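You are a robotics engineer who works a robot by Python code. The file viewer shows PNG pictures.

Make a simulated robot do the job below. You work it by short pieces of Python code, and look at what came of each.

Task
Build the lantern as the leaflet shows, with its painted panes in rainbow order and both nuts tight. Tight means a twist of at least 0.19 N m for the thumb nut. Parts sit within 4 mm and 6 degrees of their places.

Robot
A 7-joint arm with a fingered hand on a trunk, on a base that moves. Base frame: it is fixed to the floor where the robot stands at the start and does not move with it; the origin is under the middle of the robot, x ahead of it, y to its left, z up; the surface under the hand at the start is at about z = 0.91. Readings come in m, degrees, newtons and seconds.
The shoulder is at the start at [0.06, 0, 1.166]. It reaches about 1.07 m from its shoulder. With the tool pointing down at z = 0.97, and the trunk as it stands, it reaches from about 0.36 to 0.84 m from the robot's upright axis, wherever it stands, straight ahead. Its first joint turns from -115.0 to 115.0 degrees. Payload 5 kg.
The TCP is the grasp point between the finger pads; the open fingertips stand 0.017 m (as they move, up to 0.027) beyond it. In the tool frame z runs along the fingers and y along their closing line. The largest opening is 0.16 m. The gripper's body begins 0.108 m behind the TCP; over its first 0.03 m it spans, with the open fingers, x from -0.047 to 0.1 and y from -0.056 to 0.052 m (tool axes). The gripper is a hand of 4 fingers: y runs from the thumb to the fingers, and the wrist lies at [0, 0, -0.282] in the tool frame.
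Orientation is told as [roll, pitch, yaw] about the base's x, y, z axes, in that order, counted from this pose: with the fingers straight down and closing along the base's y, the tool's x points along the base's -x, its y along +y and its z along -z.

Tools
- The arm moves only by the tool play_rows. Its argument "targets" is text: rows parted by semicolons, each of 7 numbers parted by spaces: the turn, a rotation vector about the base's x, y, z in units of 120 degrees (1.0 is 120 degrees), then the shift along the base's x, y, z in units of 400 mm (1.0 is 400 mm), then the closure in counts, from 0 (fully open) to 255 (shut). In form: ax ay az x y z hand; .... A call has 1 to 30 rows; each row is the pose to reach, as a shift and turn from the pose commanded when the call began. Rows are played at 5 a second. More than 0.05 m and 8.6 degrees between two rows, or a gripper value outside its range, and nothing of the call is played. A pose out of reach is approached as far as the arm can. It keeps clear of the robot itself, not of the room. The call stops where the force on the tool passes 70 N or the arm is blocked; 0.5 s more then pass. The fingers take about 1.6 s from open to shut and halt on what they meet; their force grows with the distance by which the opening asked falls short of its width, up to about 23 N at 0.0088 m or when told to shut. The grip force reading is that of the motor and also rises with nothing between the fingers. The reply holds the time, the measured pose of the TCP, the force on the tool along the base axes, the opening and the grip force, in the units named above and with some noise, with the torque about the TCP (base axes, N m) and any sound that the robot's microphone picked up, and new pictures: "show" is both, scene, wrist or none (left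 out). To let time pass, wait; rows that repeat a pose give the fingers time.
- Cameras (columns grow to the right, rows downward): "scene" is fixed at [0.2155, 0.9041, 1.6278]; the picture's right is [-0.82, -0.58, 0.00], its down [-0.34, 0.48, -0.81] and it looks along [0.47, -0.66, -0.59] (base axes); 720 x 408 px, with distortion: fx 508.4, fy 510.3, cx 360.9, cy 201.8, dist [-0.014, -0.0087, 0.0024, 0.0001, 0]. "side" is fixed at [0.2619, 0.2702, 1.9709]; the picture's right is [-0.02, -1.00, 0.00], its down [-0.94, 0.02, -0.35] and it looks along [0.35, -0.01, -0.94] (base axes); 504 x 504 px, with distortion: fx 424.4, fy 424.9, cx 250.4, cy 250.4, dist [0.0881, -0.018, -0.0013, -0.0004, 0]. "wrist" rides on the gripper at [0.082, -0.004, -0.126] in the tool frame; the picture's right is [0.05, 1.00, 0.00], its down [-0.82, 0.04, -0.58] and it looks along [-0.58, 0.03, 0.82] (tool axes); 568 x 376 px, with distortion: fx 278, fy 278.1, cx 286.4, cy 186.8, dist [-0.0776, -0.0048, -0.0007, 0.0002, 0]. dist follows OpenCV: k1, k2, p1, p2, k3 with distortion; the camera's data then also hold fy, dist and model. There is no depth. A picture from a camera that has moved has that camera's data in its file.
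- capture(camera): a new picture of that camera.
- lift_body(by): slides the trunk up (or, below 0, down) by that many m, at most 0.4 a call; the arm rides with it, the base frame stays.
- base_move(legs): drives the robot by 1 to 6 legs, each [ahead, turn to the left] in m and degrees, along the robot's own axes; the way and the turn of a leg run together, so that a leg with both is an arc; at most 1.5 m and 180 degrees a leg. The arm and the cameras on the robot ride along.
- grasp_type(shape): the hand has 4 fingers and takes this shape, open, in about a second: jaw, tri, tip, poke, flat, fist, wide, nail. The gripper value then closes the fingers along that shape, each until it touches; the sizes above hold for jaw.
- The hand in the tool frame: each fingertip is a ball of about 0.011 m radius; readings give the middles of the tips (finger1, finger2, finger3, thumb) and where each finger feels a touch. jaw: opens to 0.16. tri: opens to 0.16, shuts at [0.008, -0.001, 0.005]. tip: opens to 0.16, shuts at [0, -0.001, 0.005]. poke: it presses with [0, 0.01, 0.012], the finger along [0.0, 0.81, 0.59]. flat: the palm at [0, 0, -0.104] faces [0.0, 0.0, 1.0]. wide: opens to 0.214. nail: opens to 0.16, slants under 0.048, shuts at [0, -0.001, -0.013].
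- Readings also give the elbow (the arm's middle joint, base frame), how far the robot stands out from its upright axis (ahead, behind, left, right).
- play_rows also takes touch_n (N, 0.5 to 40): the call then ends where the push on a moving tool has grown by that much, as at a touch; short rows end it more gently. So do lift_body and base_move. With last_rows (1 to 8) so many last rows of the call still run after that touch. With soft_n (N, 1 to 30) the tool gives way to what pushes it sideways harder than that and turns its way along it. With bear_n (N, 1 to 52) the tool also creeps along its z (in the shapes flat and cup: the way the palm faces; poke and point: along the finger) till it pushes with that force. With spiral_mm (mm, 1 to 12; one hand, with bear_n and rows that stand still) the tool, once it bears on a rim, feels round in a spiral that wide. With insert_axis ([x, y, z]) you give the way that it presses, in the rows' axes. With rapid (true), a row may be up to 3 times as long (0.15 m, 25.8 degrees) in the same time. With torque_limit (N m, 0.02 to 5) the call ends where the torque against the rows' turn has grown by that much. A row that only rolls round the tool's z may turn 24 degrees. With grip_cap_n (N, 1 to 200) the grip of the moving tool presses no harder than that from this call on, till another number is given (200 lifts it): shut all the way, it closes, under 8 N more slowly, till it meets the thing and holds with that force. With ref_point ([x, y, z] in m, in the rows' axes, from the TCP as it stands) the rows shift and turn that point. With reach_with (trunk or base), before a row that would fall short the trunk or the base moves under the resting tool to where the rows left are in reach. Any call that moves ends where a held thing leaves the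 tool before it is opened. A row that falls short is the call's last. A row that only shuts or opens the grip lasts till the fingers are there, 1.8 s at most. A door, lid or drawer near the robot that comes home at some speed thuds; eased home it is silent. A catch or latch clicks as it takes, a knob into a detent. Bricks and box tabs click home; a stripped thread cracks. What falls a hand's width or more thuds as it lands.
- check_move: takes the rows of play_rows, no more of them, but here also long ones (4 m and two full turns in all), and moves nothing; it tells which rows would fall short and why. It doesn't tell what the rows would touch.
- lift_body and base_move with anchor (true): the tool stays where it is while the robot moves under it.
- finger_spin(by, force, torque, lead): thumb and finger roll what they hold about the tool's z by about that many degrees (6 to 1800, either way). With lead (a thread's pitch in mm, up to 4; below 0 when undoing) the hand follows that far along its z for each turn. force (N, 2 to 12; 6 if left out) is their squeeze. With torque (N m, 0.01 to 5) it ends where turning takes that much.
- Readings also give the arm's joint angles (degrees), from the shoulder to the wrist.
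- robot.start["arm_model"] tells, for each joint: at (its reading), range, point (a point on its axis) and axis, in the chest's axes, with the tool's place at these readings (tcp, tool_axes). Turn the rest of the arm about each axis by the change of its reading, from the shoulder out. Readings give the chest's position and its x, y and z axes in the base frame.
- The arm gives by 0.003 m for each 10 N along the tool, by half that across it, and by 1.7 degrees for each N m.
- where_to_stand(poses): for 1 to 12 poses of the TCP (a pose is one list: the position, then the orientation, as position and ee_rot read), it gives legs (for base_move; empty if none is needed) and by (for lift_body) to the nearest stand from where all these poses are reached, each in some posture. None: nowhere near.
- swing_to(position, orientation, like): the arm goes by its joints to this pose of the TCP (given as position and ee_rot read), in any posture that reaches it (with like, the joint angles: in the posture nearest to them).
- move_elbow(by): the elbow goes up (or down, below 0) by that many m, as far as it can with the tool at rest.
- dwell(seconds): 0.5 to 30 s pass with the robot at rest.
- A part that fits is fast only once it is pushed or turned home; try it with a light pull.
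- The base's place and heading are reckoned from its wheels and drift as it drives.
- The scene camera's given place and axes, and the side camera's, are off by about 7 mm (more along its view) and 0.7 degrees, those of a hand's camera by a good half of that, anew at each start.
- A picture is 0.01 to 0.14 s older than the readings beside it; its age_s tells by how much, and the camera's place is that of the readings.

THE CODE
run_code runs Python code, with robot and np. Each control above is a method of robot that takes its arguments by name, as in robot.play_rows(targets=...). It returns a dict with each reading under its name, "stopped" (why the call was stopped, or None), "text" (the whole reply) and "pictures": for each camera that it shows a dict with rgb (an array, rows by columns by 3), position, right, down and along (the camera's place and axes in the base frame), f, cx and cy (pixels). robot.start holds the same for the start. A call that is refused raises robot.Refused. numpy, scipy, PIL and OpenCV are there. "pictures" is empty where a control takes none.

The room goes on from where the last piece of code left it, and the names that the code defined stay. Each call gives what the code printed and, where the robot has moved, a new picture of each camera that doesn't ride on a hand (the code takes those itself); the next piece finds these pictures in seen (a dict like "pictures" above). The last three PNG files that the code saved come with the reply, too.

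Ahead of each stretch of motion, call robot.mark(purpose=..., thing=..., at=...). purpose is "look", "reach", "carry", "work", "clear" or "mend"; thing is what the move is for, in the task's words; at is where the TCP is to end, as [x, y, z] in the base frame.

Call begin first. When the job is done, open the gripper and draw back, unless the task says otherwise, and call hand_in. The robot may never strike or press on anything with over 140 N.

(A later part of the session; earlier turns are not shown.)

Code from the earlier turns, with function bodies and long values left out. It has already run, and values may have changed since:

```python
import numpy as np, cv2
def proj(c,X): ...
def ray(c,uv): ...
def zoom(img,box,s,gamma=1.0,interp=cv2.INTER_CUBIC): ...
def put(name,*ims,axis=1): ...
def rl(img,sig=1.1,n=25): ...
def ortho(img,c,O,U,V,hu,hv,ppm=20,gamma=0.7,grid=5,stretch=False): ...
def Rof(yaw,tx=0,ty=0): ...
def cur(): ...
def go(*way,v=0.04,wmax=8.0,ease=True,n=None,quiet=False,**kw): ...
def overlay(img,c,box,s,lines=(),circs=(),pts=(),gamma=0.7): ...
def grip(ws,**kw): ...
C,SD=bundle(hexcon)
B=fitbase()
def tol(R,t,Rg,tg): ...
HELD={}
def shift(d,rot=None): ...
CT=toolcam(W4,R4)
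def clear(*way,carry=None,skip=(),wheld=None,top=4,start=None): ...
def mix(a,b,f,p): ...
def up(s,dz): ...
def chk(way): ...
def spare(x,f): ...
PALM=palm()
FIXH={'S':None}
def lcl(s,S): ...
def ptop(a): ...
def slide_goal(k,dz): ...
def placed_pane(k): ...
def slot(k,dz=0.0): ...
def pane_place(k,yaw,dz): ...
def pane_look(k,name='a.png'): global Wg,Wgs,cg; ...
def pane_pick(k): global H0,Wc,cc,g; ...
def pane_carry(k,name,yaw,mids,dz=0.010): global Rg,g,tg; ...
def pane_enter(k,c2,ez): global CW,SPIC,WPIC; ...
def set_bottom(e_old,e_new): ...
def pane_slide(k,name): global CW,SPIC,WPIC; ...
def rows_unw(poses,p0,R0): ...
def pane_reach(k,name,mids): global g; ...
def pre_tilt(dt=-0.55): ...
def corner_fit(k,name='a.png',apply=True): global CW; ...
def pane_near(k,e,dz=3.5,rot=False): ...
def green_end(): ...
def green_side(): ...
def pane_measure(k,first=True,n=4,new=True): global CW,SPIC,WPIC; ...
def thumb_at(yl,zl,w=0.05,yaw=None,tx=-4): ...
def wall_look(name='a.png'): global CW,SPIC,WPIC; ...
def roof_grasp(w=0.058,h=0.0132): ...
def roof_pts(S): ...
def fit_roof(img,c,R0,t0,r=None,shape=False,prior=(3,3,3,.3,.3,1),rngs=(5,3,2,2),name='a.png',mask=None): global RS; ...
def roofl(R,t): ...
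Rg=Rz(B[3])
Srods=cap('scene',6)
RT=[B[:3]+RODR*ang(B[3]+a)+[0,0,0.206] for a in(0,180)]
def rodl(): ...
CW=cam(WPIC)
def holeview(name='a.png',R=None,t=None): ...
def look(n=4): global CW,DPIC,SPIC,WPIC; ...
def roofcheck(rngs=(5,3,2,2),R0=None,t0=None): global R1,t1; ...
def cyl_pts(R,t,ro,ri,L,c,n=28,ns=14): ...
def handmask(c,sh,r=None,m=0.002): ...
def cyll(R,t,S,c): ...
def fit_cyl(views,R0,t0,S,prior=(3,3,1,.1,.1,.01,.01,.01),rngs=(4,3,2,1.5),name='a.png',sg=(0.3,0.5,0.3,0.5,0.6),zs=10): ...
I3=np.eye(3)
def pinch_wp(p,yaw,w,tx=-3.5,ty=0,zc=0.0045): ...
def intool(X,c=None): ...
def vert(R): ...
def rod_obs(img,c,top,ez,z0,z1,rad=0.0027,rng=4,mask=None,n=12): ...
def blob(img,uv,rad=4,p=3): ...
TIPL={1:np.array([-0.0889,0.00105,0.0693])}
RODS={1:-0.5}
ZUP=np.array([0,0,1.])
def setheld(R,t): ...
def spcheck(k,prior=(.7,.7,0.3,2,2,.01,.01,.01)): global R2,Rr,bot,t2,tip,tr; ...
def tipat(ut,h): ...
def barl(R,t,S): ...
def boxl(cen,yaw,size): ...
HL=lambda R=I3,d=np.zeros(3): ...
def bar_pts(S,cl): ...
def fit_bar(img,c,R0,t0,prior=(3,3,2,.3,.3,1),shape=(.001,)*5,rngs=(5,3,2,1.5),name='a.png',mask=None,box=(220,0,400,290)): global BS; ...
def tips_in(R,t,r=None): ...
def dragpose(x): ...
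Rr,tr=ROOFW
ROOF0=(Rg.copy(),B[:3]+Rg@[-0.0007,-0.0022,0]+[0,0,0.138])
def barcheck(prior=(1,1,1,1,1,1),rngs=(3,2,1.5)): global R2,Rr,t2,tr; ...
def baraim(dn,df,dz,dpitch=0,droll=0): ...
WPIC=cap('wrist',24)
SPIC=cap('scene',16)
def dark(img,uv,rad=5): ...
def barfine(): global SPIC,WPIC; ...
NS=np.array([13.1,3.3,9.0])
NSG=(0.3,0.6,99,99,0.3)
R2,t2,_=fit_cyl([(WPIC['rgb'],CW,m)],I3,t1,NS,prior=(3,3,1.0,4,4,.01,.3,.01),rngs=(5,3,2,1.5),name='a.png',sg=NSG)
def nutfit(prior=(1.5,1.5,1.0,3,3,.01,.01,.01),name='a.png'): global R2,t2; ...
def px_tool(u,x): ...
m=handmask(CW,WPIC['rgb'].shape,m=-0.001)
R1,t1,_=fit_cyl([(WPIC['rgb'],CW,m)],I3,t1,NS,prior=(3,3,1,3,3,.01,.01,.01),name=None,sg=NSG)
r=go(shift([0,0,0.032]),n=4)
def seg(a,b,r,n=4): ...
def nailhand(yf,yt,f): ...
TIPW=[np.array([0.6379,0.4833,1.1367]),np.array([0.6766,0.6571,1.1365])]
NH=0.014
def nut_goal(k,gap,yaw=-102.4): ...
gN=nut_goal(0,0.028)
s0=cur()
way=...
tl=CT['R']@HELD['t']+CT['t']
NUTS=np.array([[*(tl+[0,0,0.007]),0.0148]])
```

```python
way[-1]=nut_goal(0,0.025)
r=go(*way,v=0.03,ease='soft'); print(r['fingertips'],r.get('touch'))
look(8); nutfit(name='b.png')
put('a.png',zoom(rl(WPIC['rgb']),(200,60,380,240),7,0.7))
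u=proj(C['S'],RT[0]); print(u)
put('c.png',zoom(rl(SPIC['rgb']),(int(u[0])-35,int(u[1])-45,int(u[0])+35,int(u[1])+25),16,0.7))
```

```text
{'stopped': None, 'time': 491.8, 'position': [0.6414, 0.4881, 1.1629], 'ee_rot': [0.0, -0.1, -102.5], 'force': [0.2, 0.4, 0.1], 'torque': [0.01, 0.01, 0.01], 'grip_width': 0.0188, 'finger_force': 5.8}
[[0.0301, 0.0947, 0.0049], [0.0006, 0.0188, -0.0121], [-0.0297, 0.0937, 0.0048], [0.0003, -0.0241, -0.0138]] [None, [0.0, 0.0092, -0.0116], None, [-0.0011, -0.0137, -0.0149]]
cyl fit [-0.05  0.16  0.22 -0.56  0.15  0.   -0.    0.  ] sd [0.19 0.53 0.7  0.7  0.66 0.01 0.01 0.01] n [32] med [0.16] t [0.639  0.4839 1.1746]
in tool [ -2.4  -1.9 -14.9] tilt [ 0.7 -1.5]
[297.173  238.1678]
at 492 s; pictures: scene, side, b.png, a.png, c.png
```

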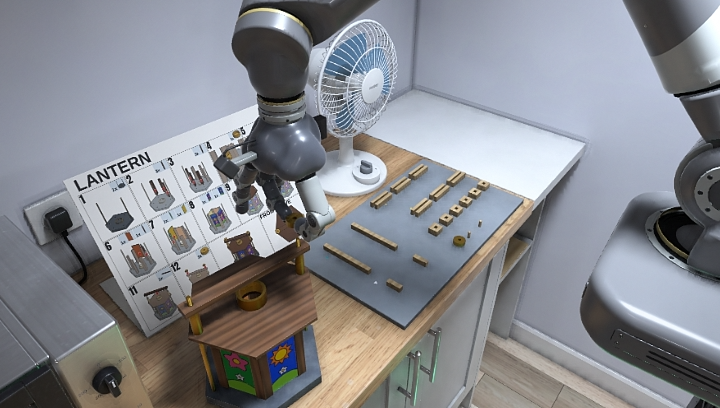

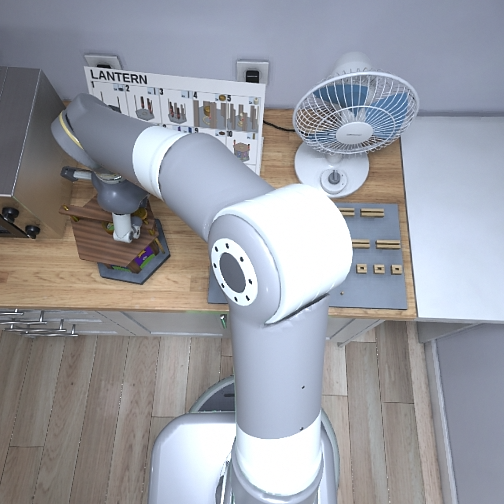

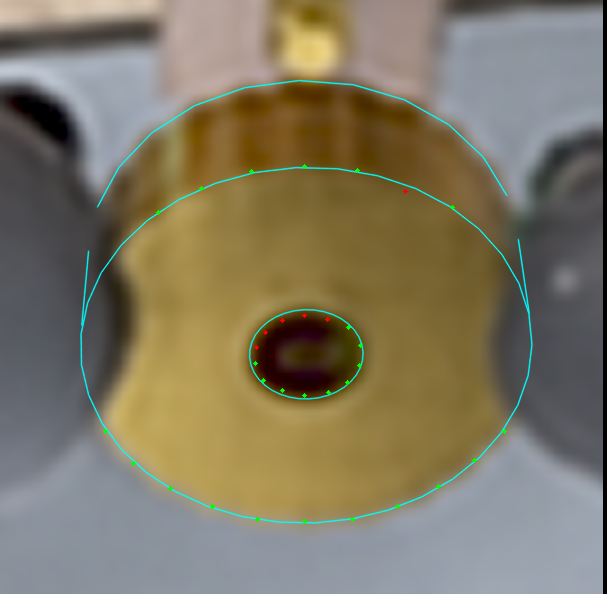

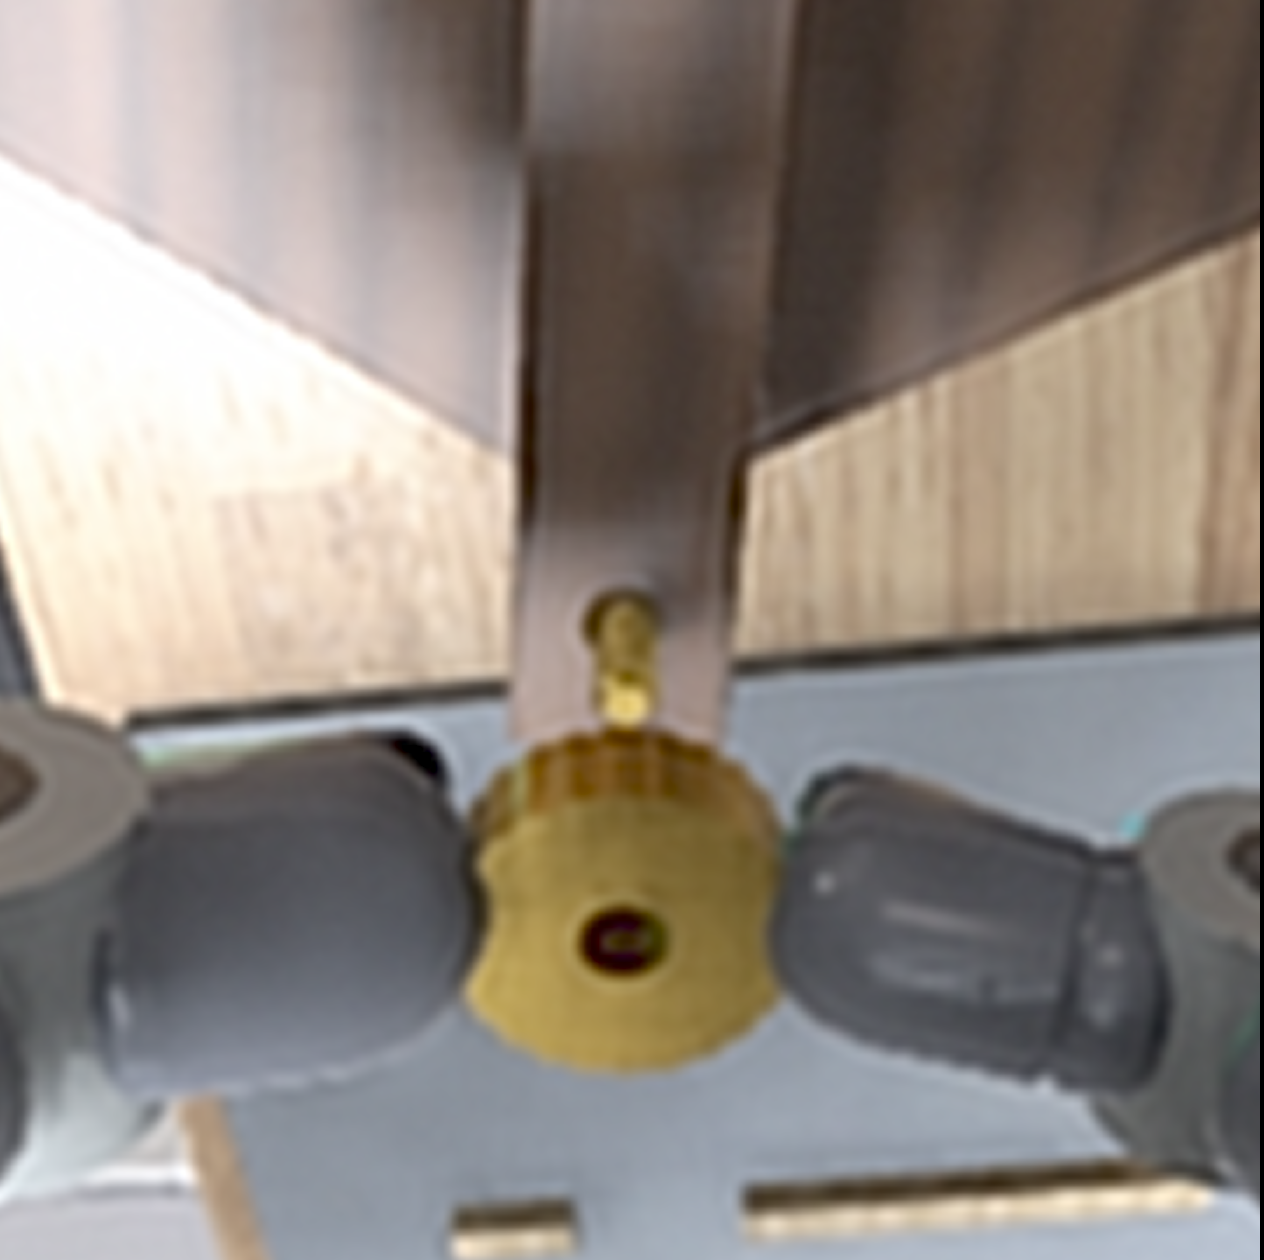

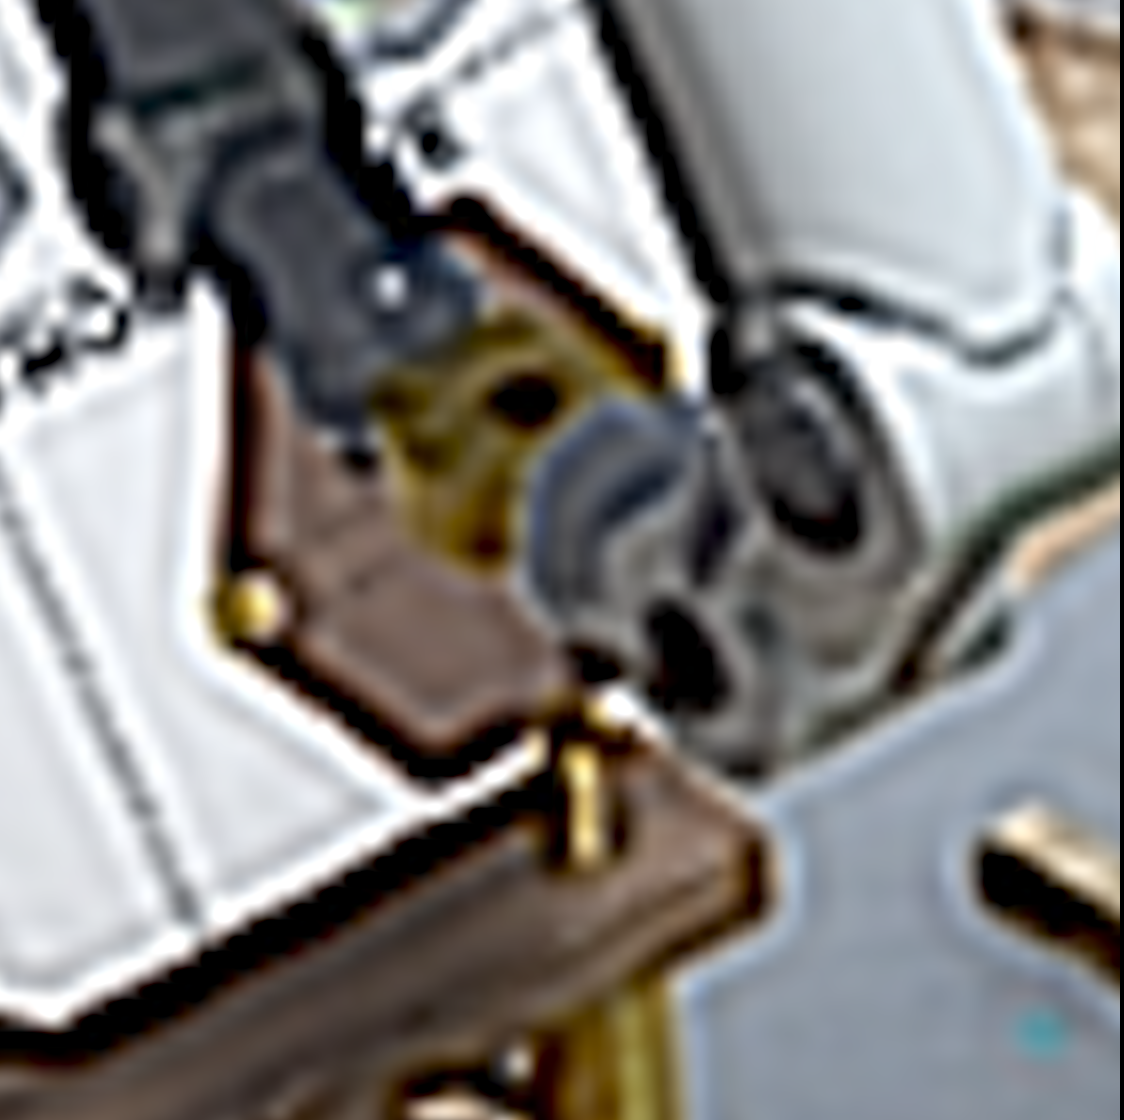

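```python
def cutray(uw,us):
    """point on the wrist ray that lies in the upright plane of the scene ray"""
    d=ray(CW,uw); ds=ray(C['S'],us); n=np.cross(ds,[0,0,1]); n/=np.linalg.norm(n)
    X=CW['t']+d*((C['S']['t']-CW['t'])@n/(d@n)); s=(X-C['S']['t'])[:2]@ds[:2]/(ds[:2]@ds[:2]); return X,(C['S']['t']+s*ds)[2]
def roofnow(k,name=None):
    global Rr,tr
    m3=handmask(CW,WPIC['rgb'].shape,m=0.004).astype(np.uint8); hb=np.r_[B[:2],B[2]+0.193]
    P=np.array([[x,y,z] for x in(-0.108,0.108) for y in(-0.015,0.015) for z in(0,-0.01)])@Rg.T+hb
    Y=(P-CW['t'])@CW['R']; P=np.concatenate([np.array([[x,y,z] for y in(-0.015,0.015) for z in(0,-0.01)])@Rg.T+hb for x in np.linspace(-0.108,0.108,12)]); P=P[((P-CW['t'])@CW['R'])[:,2]>0.06]
    u=proj(CW,P); u=u[(np.abs(u[:,0]-284)<400)&(np.abs(u[:,1]-188)<330)]
    cv2.fillConvexPoly(m3,cv2.convexHull(np.int32(u)),1); cv2.circle(m3,(289,188),32,1,-1)
    Rr,tr=fit_roof(WPIC['rgb'],CW,*ROOF0,prior=(3,3,2,.4,.4,.6),name=name,mask=m3>0); print('roof',tol(Rr,tr,Rg,B[:3]).round(2))
roofnow(0,'b.png')
im=rl(WPIC['rgb']); ut=blob(im,(289,160.5),3); ub=dark(WPIC['rgb'],proj(CW,t2),7); us=dark(SPIC['rgb'],(294.4,217.5),2.5)
print('tip px',ut,'model',proj(CW,Rr@TIPL[0]+tr),'bore px',ub,proj(CW,t2),'scene',us,proj(C['S'],t2))
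tip=tipat(ut,0.0695); print('tip',tip.round(4),(Rr.T@(tip-tr)).round(4))
e2,e,w=rod_obs(Srods['rgb'] if isinstance(Srods,dict) else Srods,C['S'],RT[0],ZUP[:,2] if np.ndim(ZUP)==2 else np.array([0,0,1.]),0.003,0.03,rng=2.5); print('rod in old scene',e2.round(2),np.median(e).round(2),np.median(w).round(2))
ims=rl(SPIC['rgb']); ur=blob(ims,(298,243),2); print('rod px now',ur, proj(C['S'],RT[0]-[0,0,0.008]))
Xn,zn=cutray(proj(CW,t2),us); Xt,zt=cutray(ut,proj(C['S'],RT[0]))
print('nut',Xn.round(4),round(zn,4),'tip',Xt.round(4),round(zt,4),'diff',((Xn-Xt)*1e3).round(2),'dz scene',(zn-zt)*1e3)
print('by size',((t2-tip)*1e3).round(2),'in tool: nut',intool(t2).round(2),intool(Xn).round(2),'tip',intool(tip).round(2),intool(Xt).round(2))
e2=np.cross([0,0,1],C['S']['t']-RT[0]); e2/=np.linalg.norm(e2)
put('a.png',ortho(ims,C['S'],RT[0]+[0,0,0.018],e2*np.sign(e2@C['S']['R'][:,0]),[0,0,1],22,42,ppm=14,grid=5),overlay(im,CW,(260,130,320,220),13,cyll(R2,t2,NS,CW)+[np.array([tip,tip-0.014*Rr[:,2]])],pts=[tip]))
```

```text
roof fit [ 0.17  0.97  0.06  0.07 -0.02 -0.14 -0.    0.   -0.    0.    0.  ] sd [0.15 0.14 0.23 0.2  0.29 0.11] n 42 med 0.11
roof [ -0.53  -1.23 138.06   0.07  -0.02  -0.14]
tip px [289.5147 160.5592] model [288.2981 159.4642] bore px [288.4135 193.9864] [288.5367 193.936 ] scene [294.3665 217.5636] [295.029  217.8926]
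tip [0.6393 0.4819 1.1365] [0.0899 0.0011 0.0695]
rod in old scene [-0.71 -0.7   0.  ] -0.0 4.95
rod px now [298.1586 242.9676] [297.537  242.2426]
nut [0.6392 0.485  1.1761] 1.1758 tip [0.6394 0.4828 1.138 ] 1.1353 diff [-0.27  2.25 38.09] dz scene 40.510405713761074
by size [-0.31  2.04 38.16] in tool: nut [ -2.41  -1.87 -14.92] [ -1.29  -1.94 -16.42] tip [-4.33 -1.11 23.24] [-3.43 -1.17 21.67]
at 492 s; pictures: b.png, a.png
```

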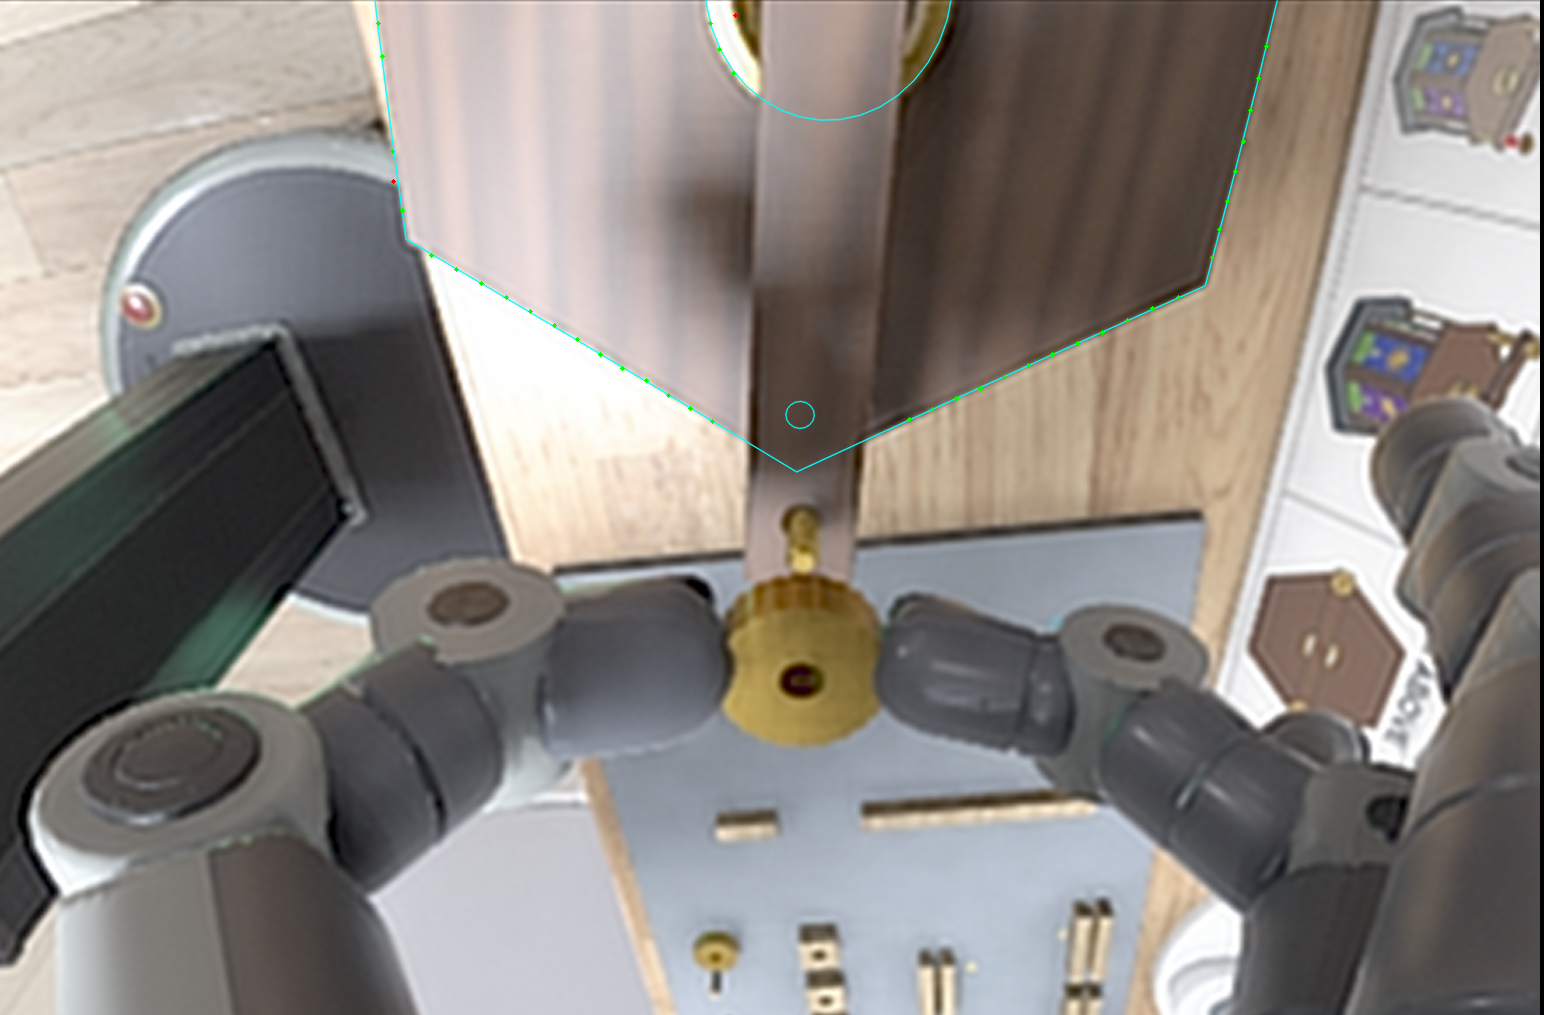

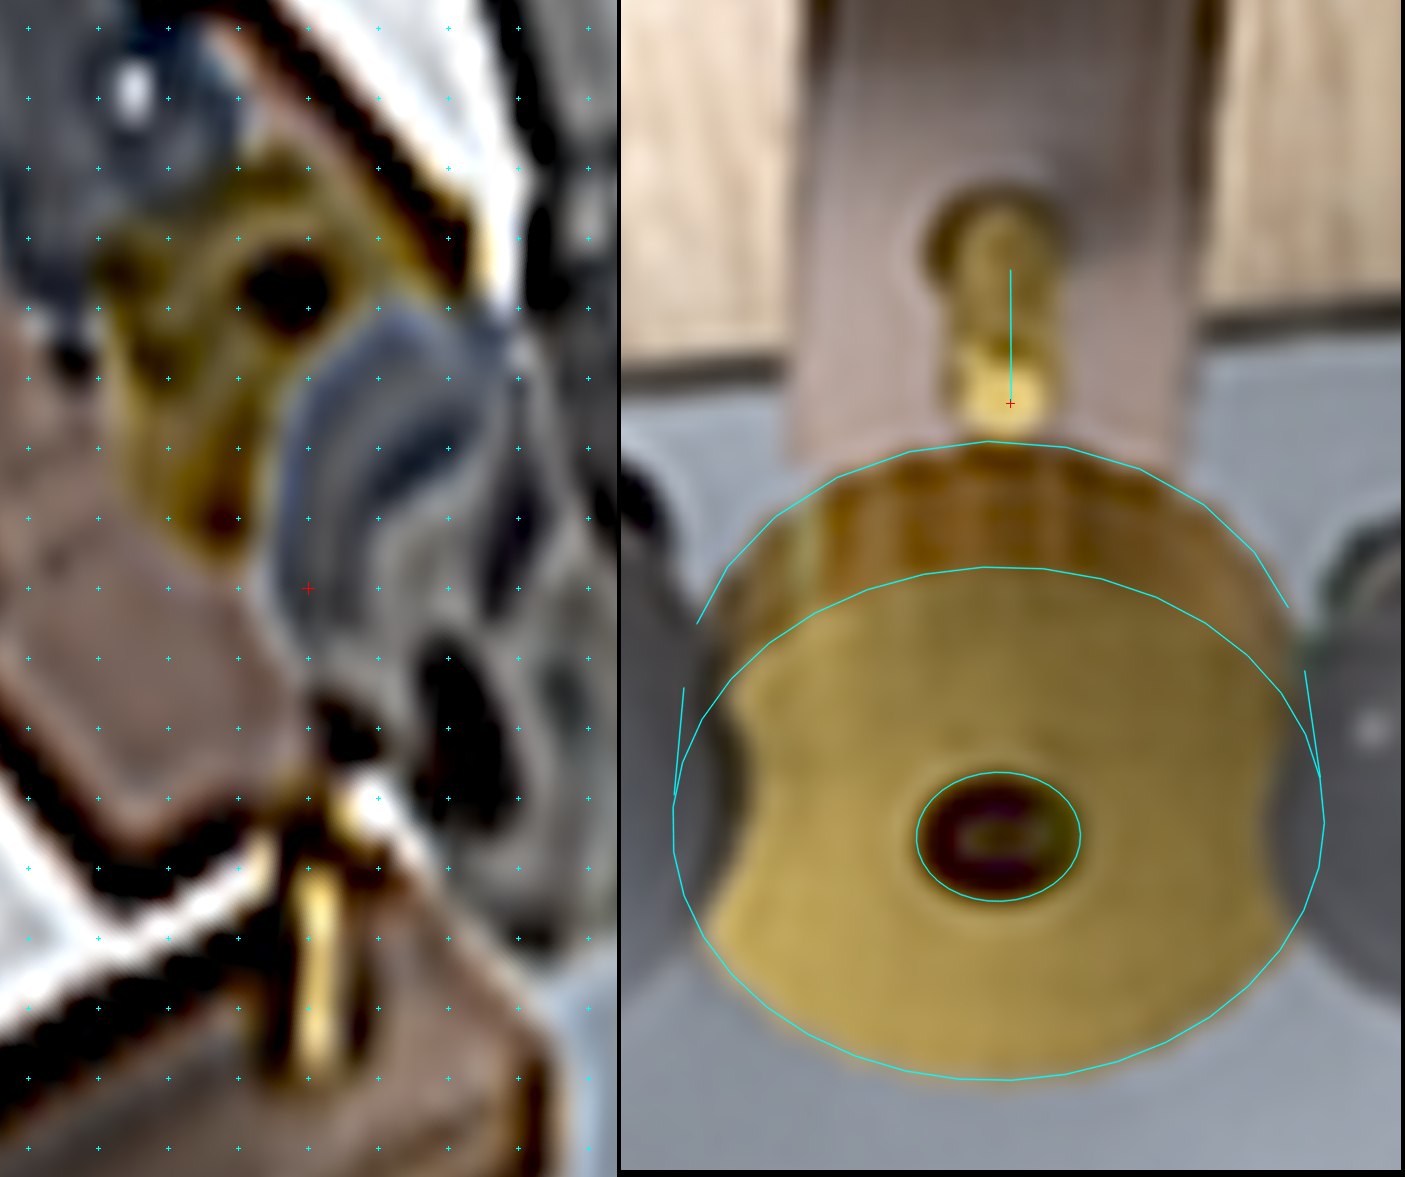

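```python
tip=tipat(np.array([288.8,160.3]),0.0695); TIPL[0]=Rr.T@(tip-tr); print(TIPL[0],((t2-tip)*1e3).round(2))
def nutcheck(k,rad=2.5):
    global tip,dn
    look(8); nutfit(prior=(.5,.5,.3,1.5,1.5,.01,.01,.01),name=None); roofnow(k)
    tip=Rr@TIPL[k]+tr; bot=t2-NH*R2[:,2]
    us=dark(SPIC['rgb'],proj(C['S'],t2-tip+RT[k]+[0,0,0.002]),rad); ds=ray(C['S'],us); n=np.cross([0,0,1],-ds); n/=np.linalg.norm(n)
    es=(C['S']['t']-RT[k])@n*1e3-RODS[k]; s=(RT[k]-C['S']['t'])[:2]@ds[:2]/(ds[:2]@ds[:2]); zs=(C['S']['t']+s*ds)[2]-RT[k][2]
    dn=(t2-tip)*1e3
    print('wrist top-tip',dn.round(2),'bottom-tip',((bot-tip)*1e3).round(2),'along e2 %.2f'%(dn@n),'| scene along',n.round(2),'%.2f'%es,'height %.1f'%(zs*1e3))
    put('a.png',ortho(rl(SPIC['rgb']),C['S'],RT[k]+[0,0,0.005],n*np.sign(n@C['S']['R'][:,0]),[0,0,1],25,30,ppm=14,grid=5),overlay(rl(WPIC['rgb']),CW,(245,140,335,225),10,cyll(R2,t2,NS,CW)+[np.array([tip,tip-0.014*Rr[:,2]])],pts=[tip]))
d=(tip-t2); g1=shift([d[0],d[1]-0.0002,-0.010]); g2=up(g1,d[2]+0.010+NH+0.0035)
r=go(g1,g2,n=6,touch_n=2.5); print(r['fingertips'],r.get('touch'))
nutcheck(0)
```

```text
[0.0897 0.0007 0.0695] [ 0.11  1.78 38.16]
{'stopped': None, 'time': 493.4, 'position': [0.6405, 0.4844, 1.1421], 'ee_rot': [0.0, -0.1, -102.5], 'force': [-0.3, 0.2, -1.1], 'torque': [0.01, -0.02, 0.02], 'grip_width': 0.0188, 'finger_force': 6.2}
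[[0.0301, 0.0947, 0.0049], [0.0006, 0.0188, -0.0121], [-0.0297, 0.0937, 0.0048], [0.0003, -0.0241, -0.0138]] [None, [0.0002, 0.0104, -0.0121], None, [-0.0014, -0.0143, -0.0136]]
cyl fit [-0.01  0.    0.02 -0.02  0.09  0.   -0.    0.  ] sd [0.11 0.2  0.26 0.44 0.67 0.01 0.01 0.01] n [31] med [0.18] t [0.6379 0.4817 1.1544]
in tool [ -2.4  -1.9 -14.9] tilt [ 0.8 -1.4]
roof fit [ 0.2   1.29 -0.13  0.13 -0.03  0.11 -0.    0.    0.    0.    0.  ] sd [0.15 0.19 0.22 0.25 0.29 0.11] n 40 med 0.11
roof [ -0.5   -0.91 137.87   0.13  -0.03   0.11]
wrist top-tip [-1.6  -0.34 18.12] bottom-tip [-1.79  0.    4.12] along e2 1.38 | scene along [-0.71 -0.7   0.  ] 1.49 height 19.3
at 493 s; pictures: scene, side, a.png
```

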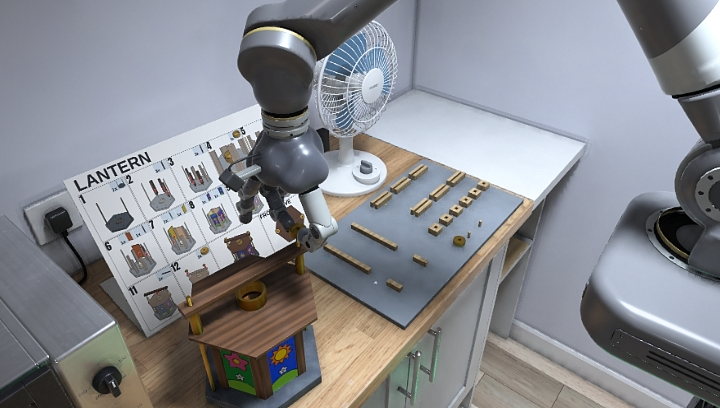

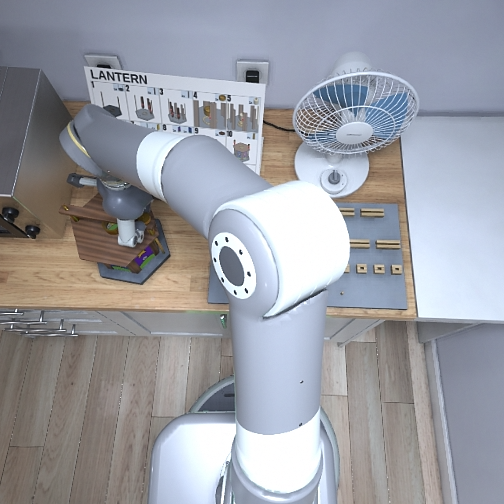

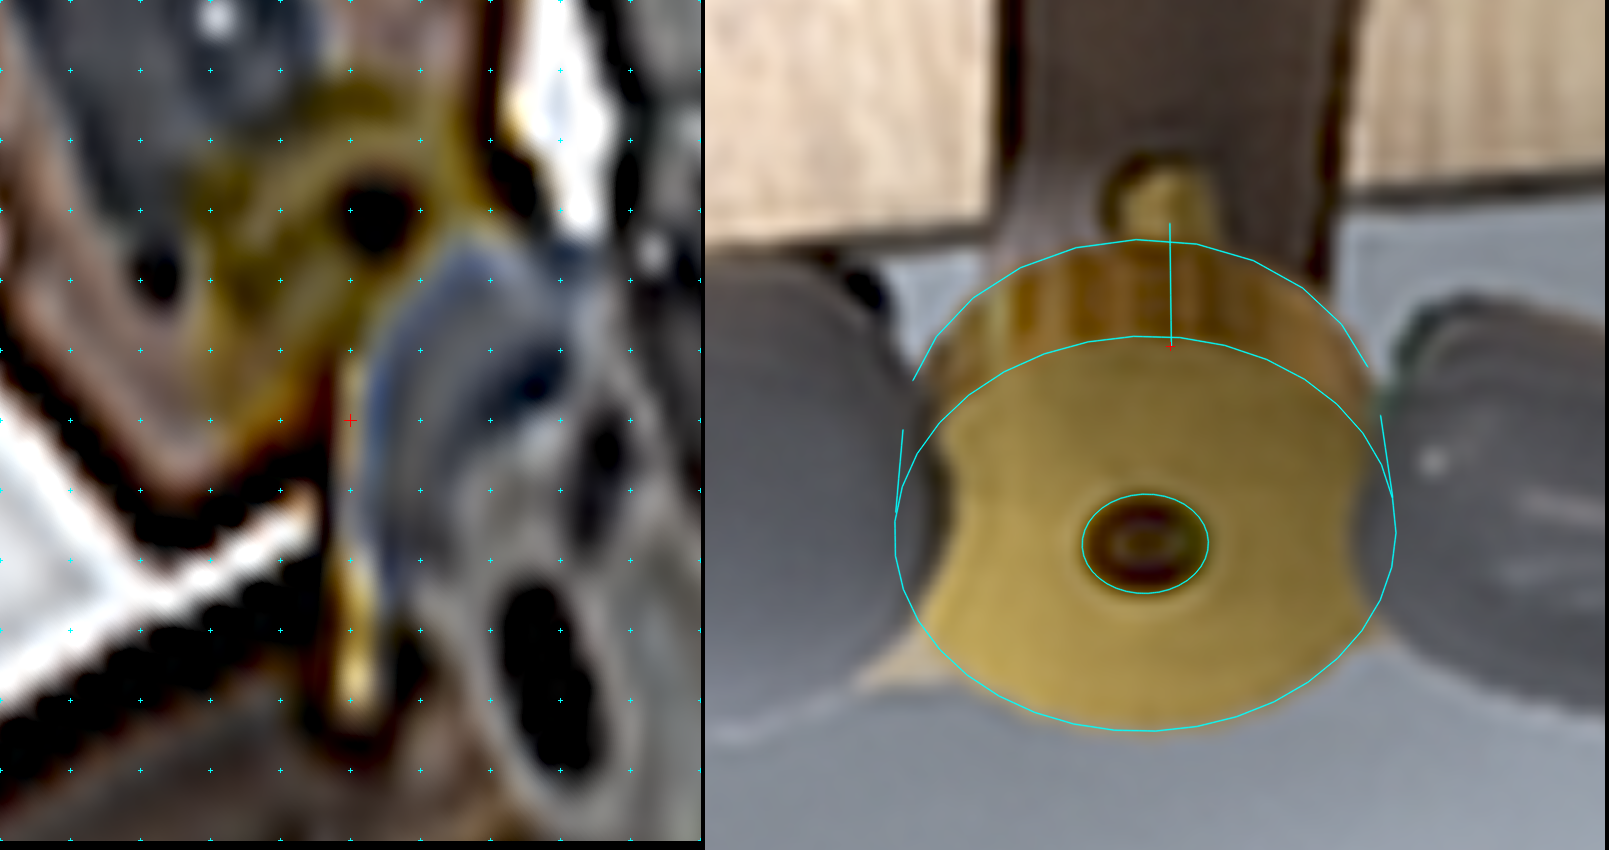

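```python
r=go(shift([0.0015,0.0003,-0.002]),n=2,touch_n=2.5)
nutcheck(0)
```

```text
{'stopped': None, 'time': 494.1, 'position': [0.6423, 0.4859, 1.1411], 'ee_rot': [0.0, -0.1, -102.5], 'force': [1.1, 0.9, 0.0], 'torque': [0.01, 0.02, 0.03], 'grip_width': 0.0188, 'finger_force': 5.8}
cyl fit [-0.02 -0.03 -0.01 -0.1  -0.03  0.   -0.    0.  ] sd [0.11 0.2  0.26 0.44 0.66 0.01 0.01 0.01] n [32] med [0.22] t [0.6379 0.481  1.1523]
in tool [ -2.4  -1.9 -14.9] tilt [ 0.9 -1.4]
roof fit [ 1.18  0.27 -0.06  0.01 -0.    0.12 -0.    0.   -0.    0.    0.  ] sd [0.15 0.16 0.21 0.2  0.28 0.1 ] n 43 med 0.11
roof [  0.48  -1.93 137.94   0.01  -0.     0.12]
wrist top-tip [-0.5  -0.16 15.97] bottom-tip [-0.71  0.17  1.98] along e2 0.47 | scene along [-0.71 -0.7   0.  ] 0.42 height 17.7
at 494 s; pictures: scene, side, a.png
```

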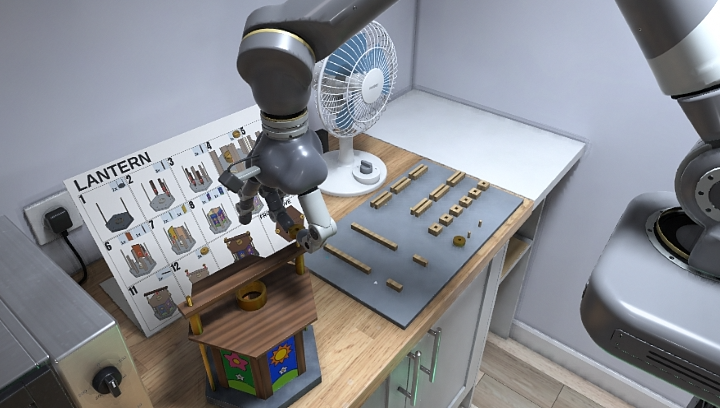

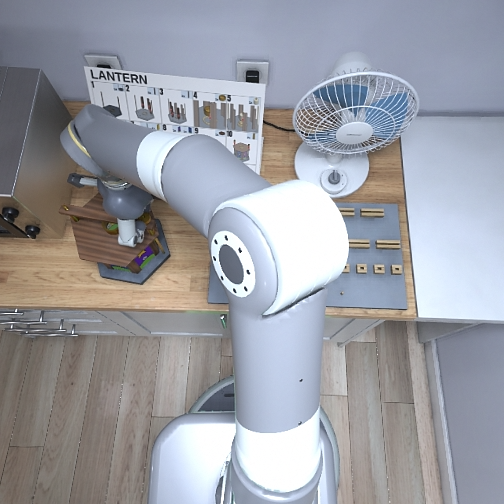

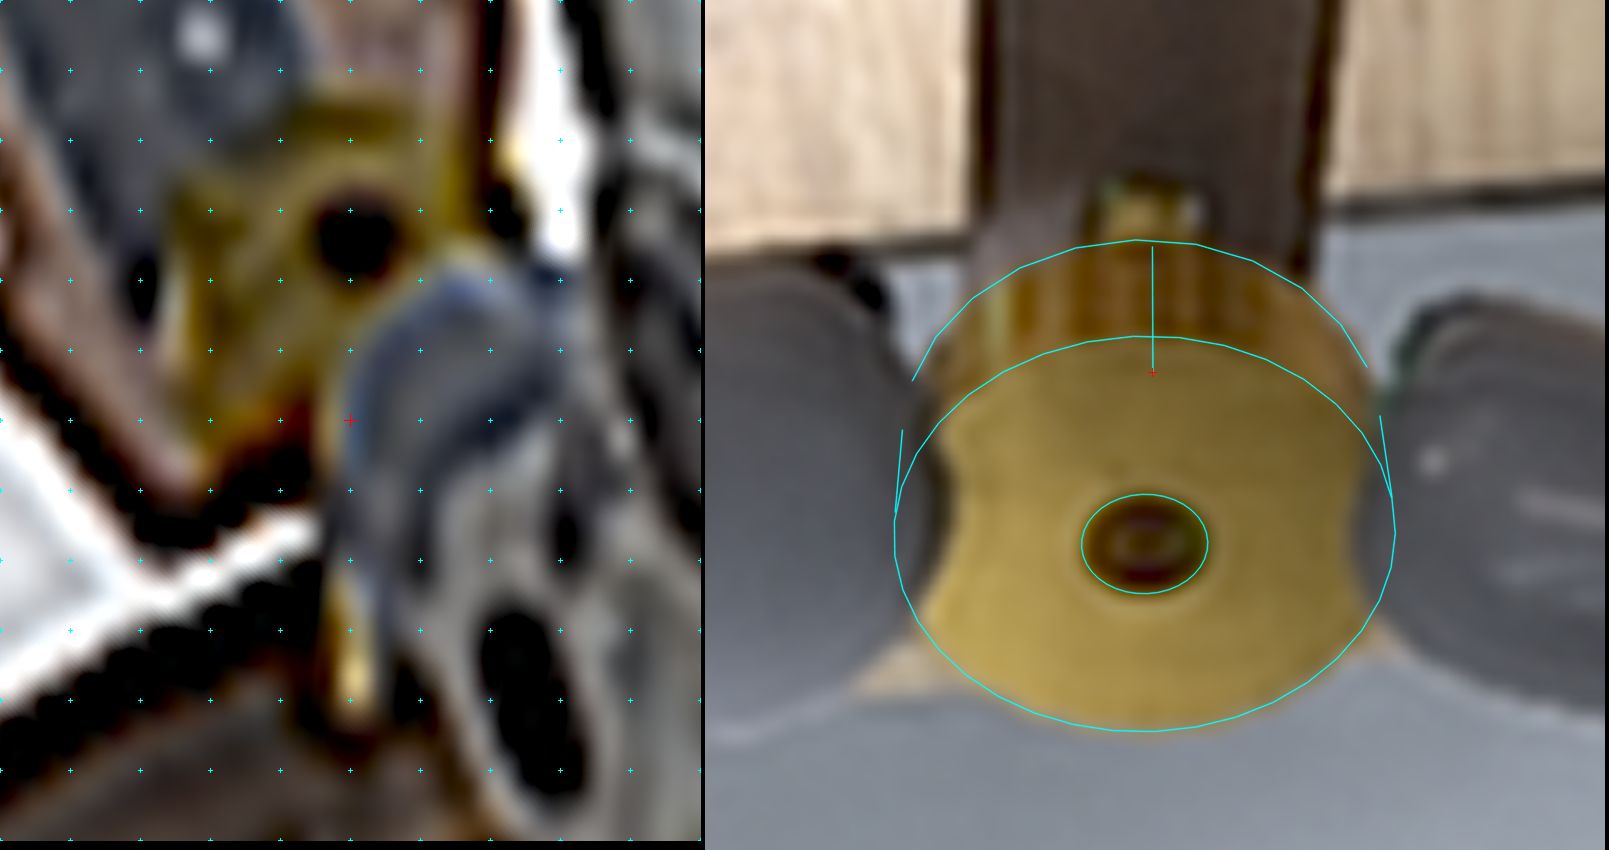

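```python
g1=shift([0.0005,0.0,-0.001]); g2=up(g1,-0.011)
r=go(g1,g2,n=12,touch_n=2); print(r['fingertips'],r.get('touch'),r.get('sound'))
nutcheck(0)
```

```text
{'stopped': None, 'time': 496.8, 'position': [0.6429, 0.4849, 1.1284], 'ee_rot': [0.0, -0.1, -102.5], 'force': [-2.0, 0.6, 0.6], 'torque': [0.0, 0.01, -0.04], 'grip_width': 0.0187, 'finger_force': 5.9}
[[0.0301, 0.0947, 0.0049], [0.0011, 0.0174, -0.0121], [-0.0297, 0.0937, 0.0048], [0.0003, -0.0241, -0.0138]] [None, [-0.0003, 0.0097, -0.0115], None, [-0.0005, -0.0139, -0.0151]] None
cyl fit [-0.14 -0.18  0.08 -2.14 -0.7   0.   -0.    0.  ] sd [0.11 0.2  0.26 0.51 0.73 0.01 0.01 0.01] n [31] med [0.25] t [0.6398 0.4804 1.1406]
in tool [ -2.6  -2.1 -15. ] tilt [1.2 0.9]
roof fit [ 1.54  1.37 -0.1   0.02 -0.1   0.12 -0.    0.    0.    0.    0.  ] sd [0.15 0.15 0.19 0.18 0.28 0.1 ] n 42 med 0.10
roof [  0.84  -0.83 137.9    0.02  -0.1    0.12]
wrist top-tip [ 0.41 -0.3   4.16] bottom-tip [ 0.12 -0.52 -9.84] along e2 -0.08 | scene along [-0.71 -0.7   0.  ] -0.83 height 6.8
at 497 s; pictures: scene, side, a.png
```

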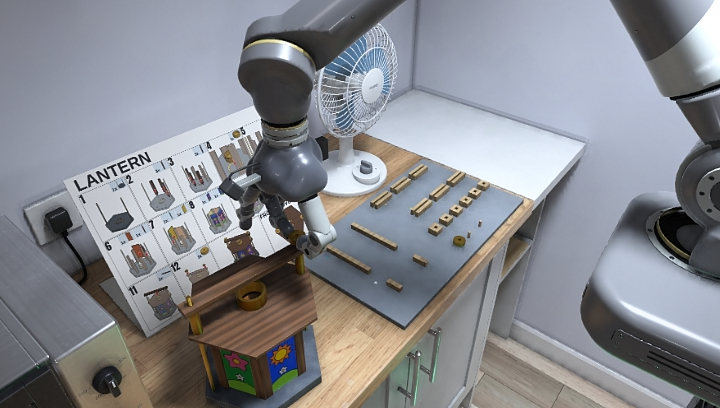

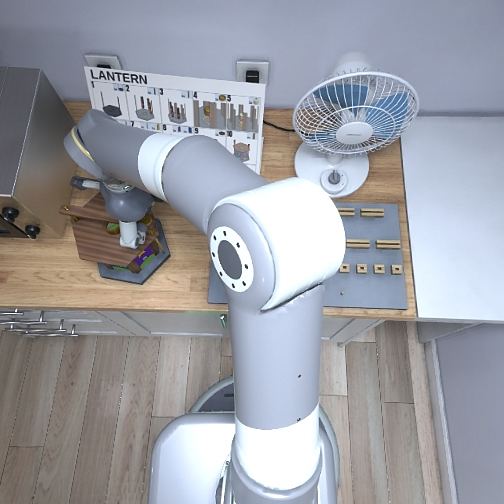

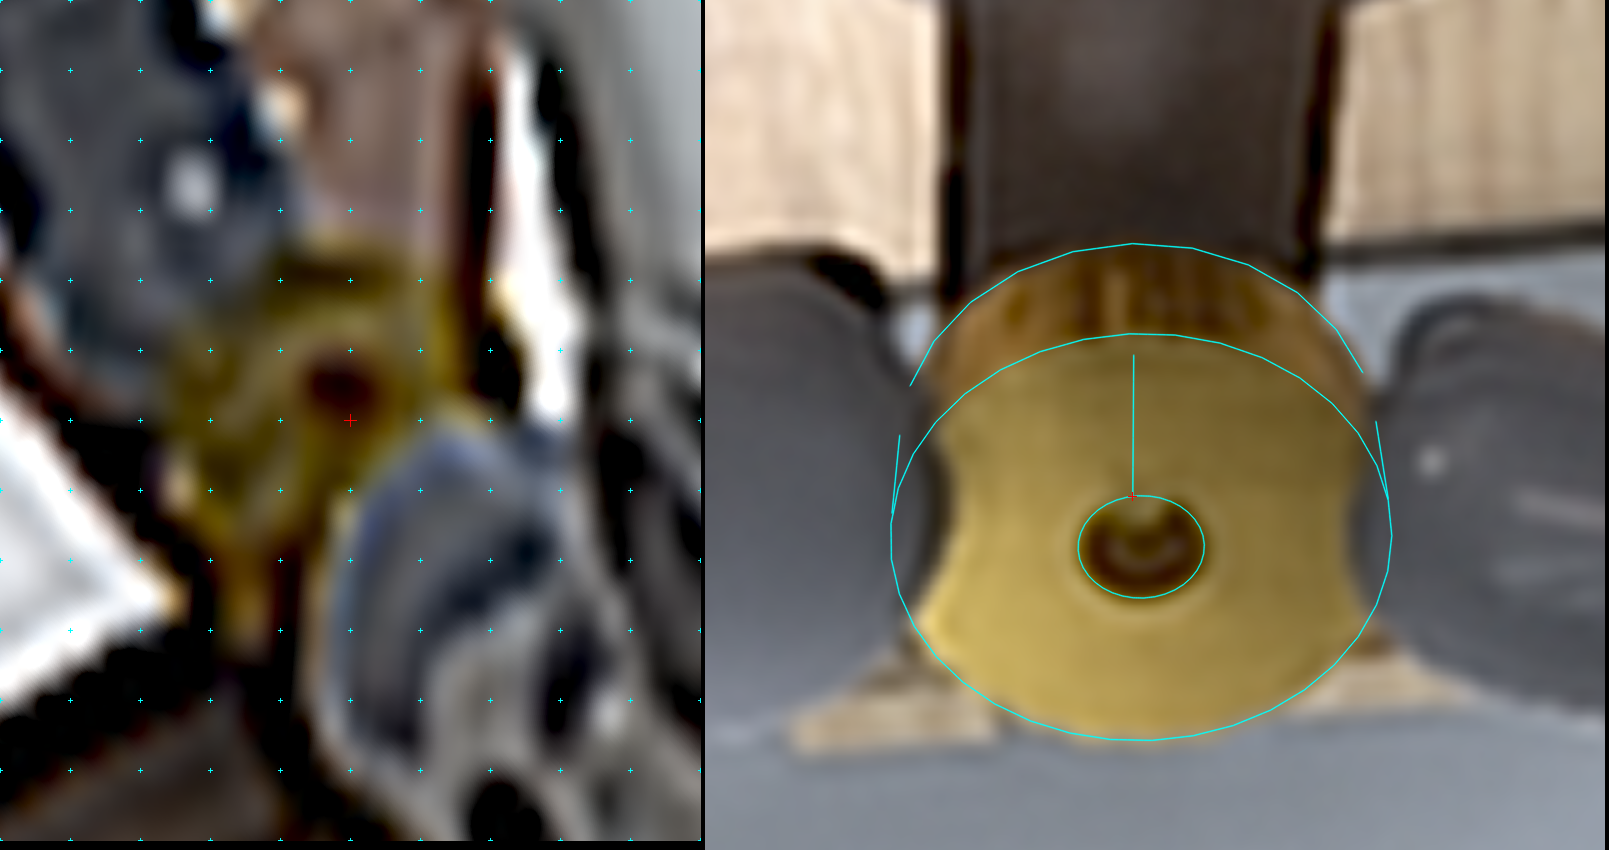

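```python
g1=shift([-0.0004,0.0,-0.001]); g2=up(g1,-0.007)
r=go(g1,g2,n=8,touch_n=2); print(r['fingertips'],r.get('touch'),r.get('sound'))
nutcheck(0)
```

```text
{'stopped': "stopped in row 4: the force on the tool changed by as much as was asked; the commanded pose now lies on the row's line, as far along as the tool got", 'time': 498.1, 'position': [0.6417, 0.4854, 1.1263], 'ee_rot': [0.0, -0.1, -102.5], 'force': [-1.2, -0.6, -1.8], 'torque': [0.01, -0.02, 0.03], 'grip_width': 0.0188, 'finger_force': 6.0}
[[0.0301, 0.0947, 0.0049], [0.0011, 0.0174, -0.0121], [-0.0297, 0.0937, 0.0048], [0.0003, -0.0251, -0.0137]] [None, [0.0, 0.0105, -0.0126], None, [-0.0005, -0.0141, -0.0135]] None
cyl fit [-0.12  0.23 -0.09  0.77  0.24  0.   -0.    0.  ] sd [0.09 0.19 0.27 0.52 0.73 0.01 0.01 0.01] n [30] med [0.26] t [0.6384 0.4807 1.1375]
in tool [ -2.3  -2.1 -14.9] tilt [1.  0.1]
roof fit [ 1.66  0.57 -0.5   0.1  -0.1   0.07 -0.    0.    0.    0.    0.  ] sd [0.14 0.17 0.18 0.2  0.26 0.1 ] n 42 med 0.10
roof [  0.96  -1.63 137.5    0.1   -0.1    0.07]
wrist top-tip [-0.05 -0.1   1.46] bottom-tip [ -0.3   -0.13 -12.54] along e2 0.11 | scene along [-0.71 -0.7   0.  ] 0.23 height 3.6
at 498 s; pictures: scene, side, a.png
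```

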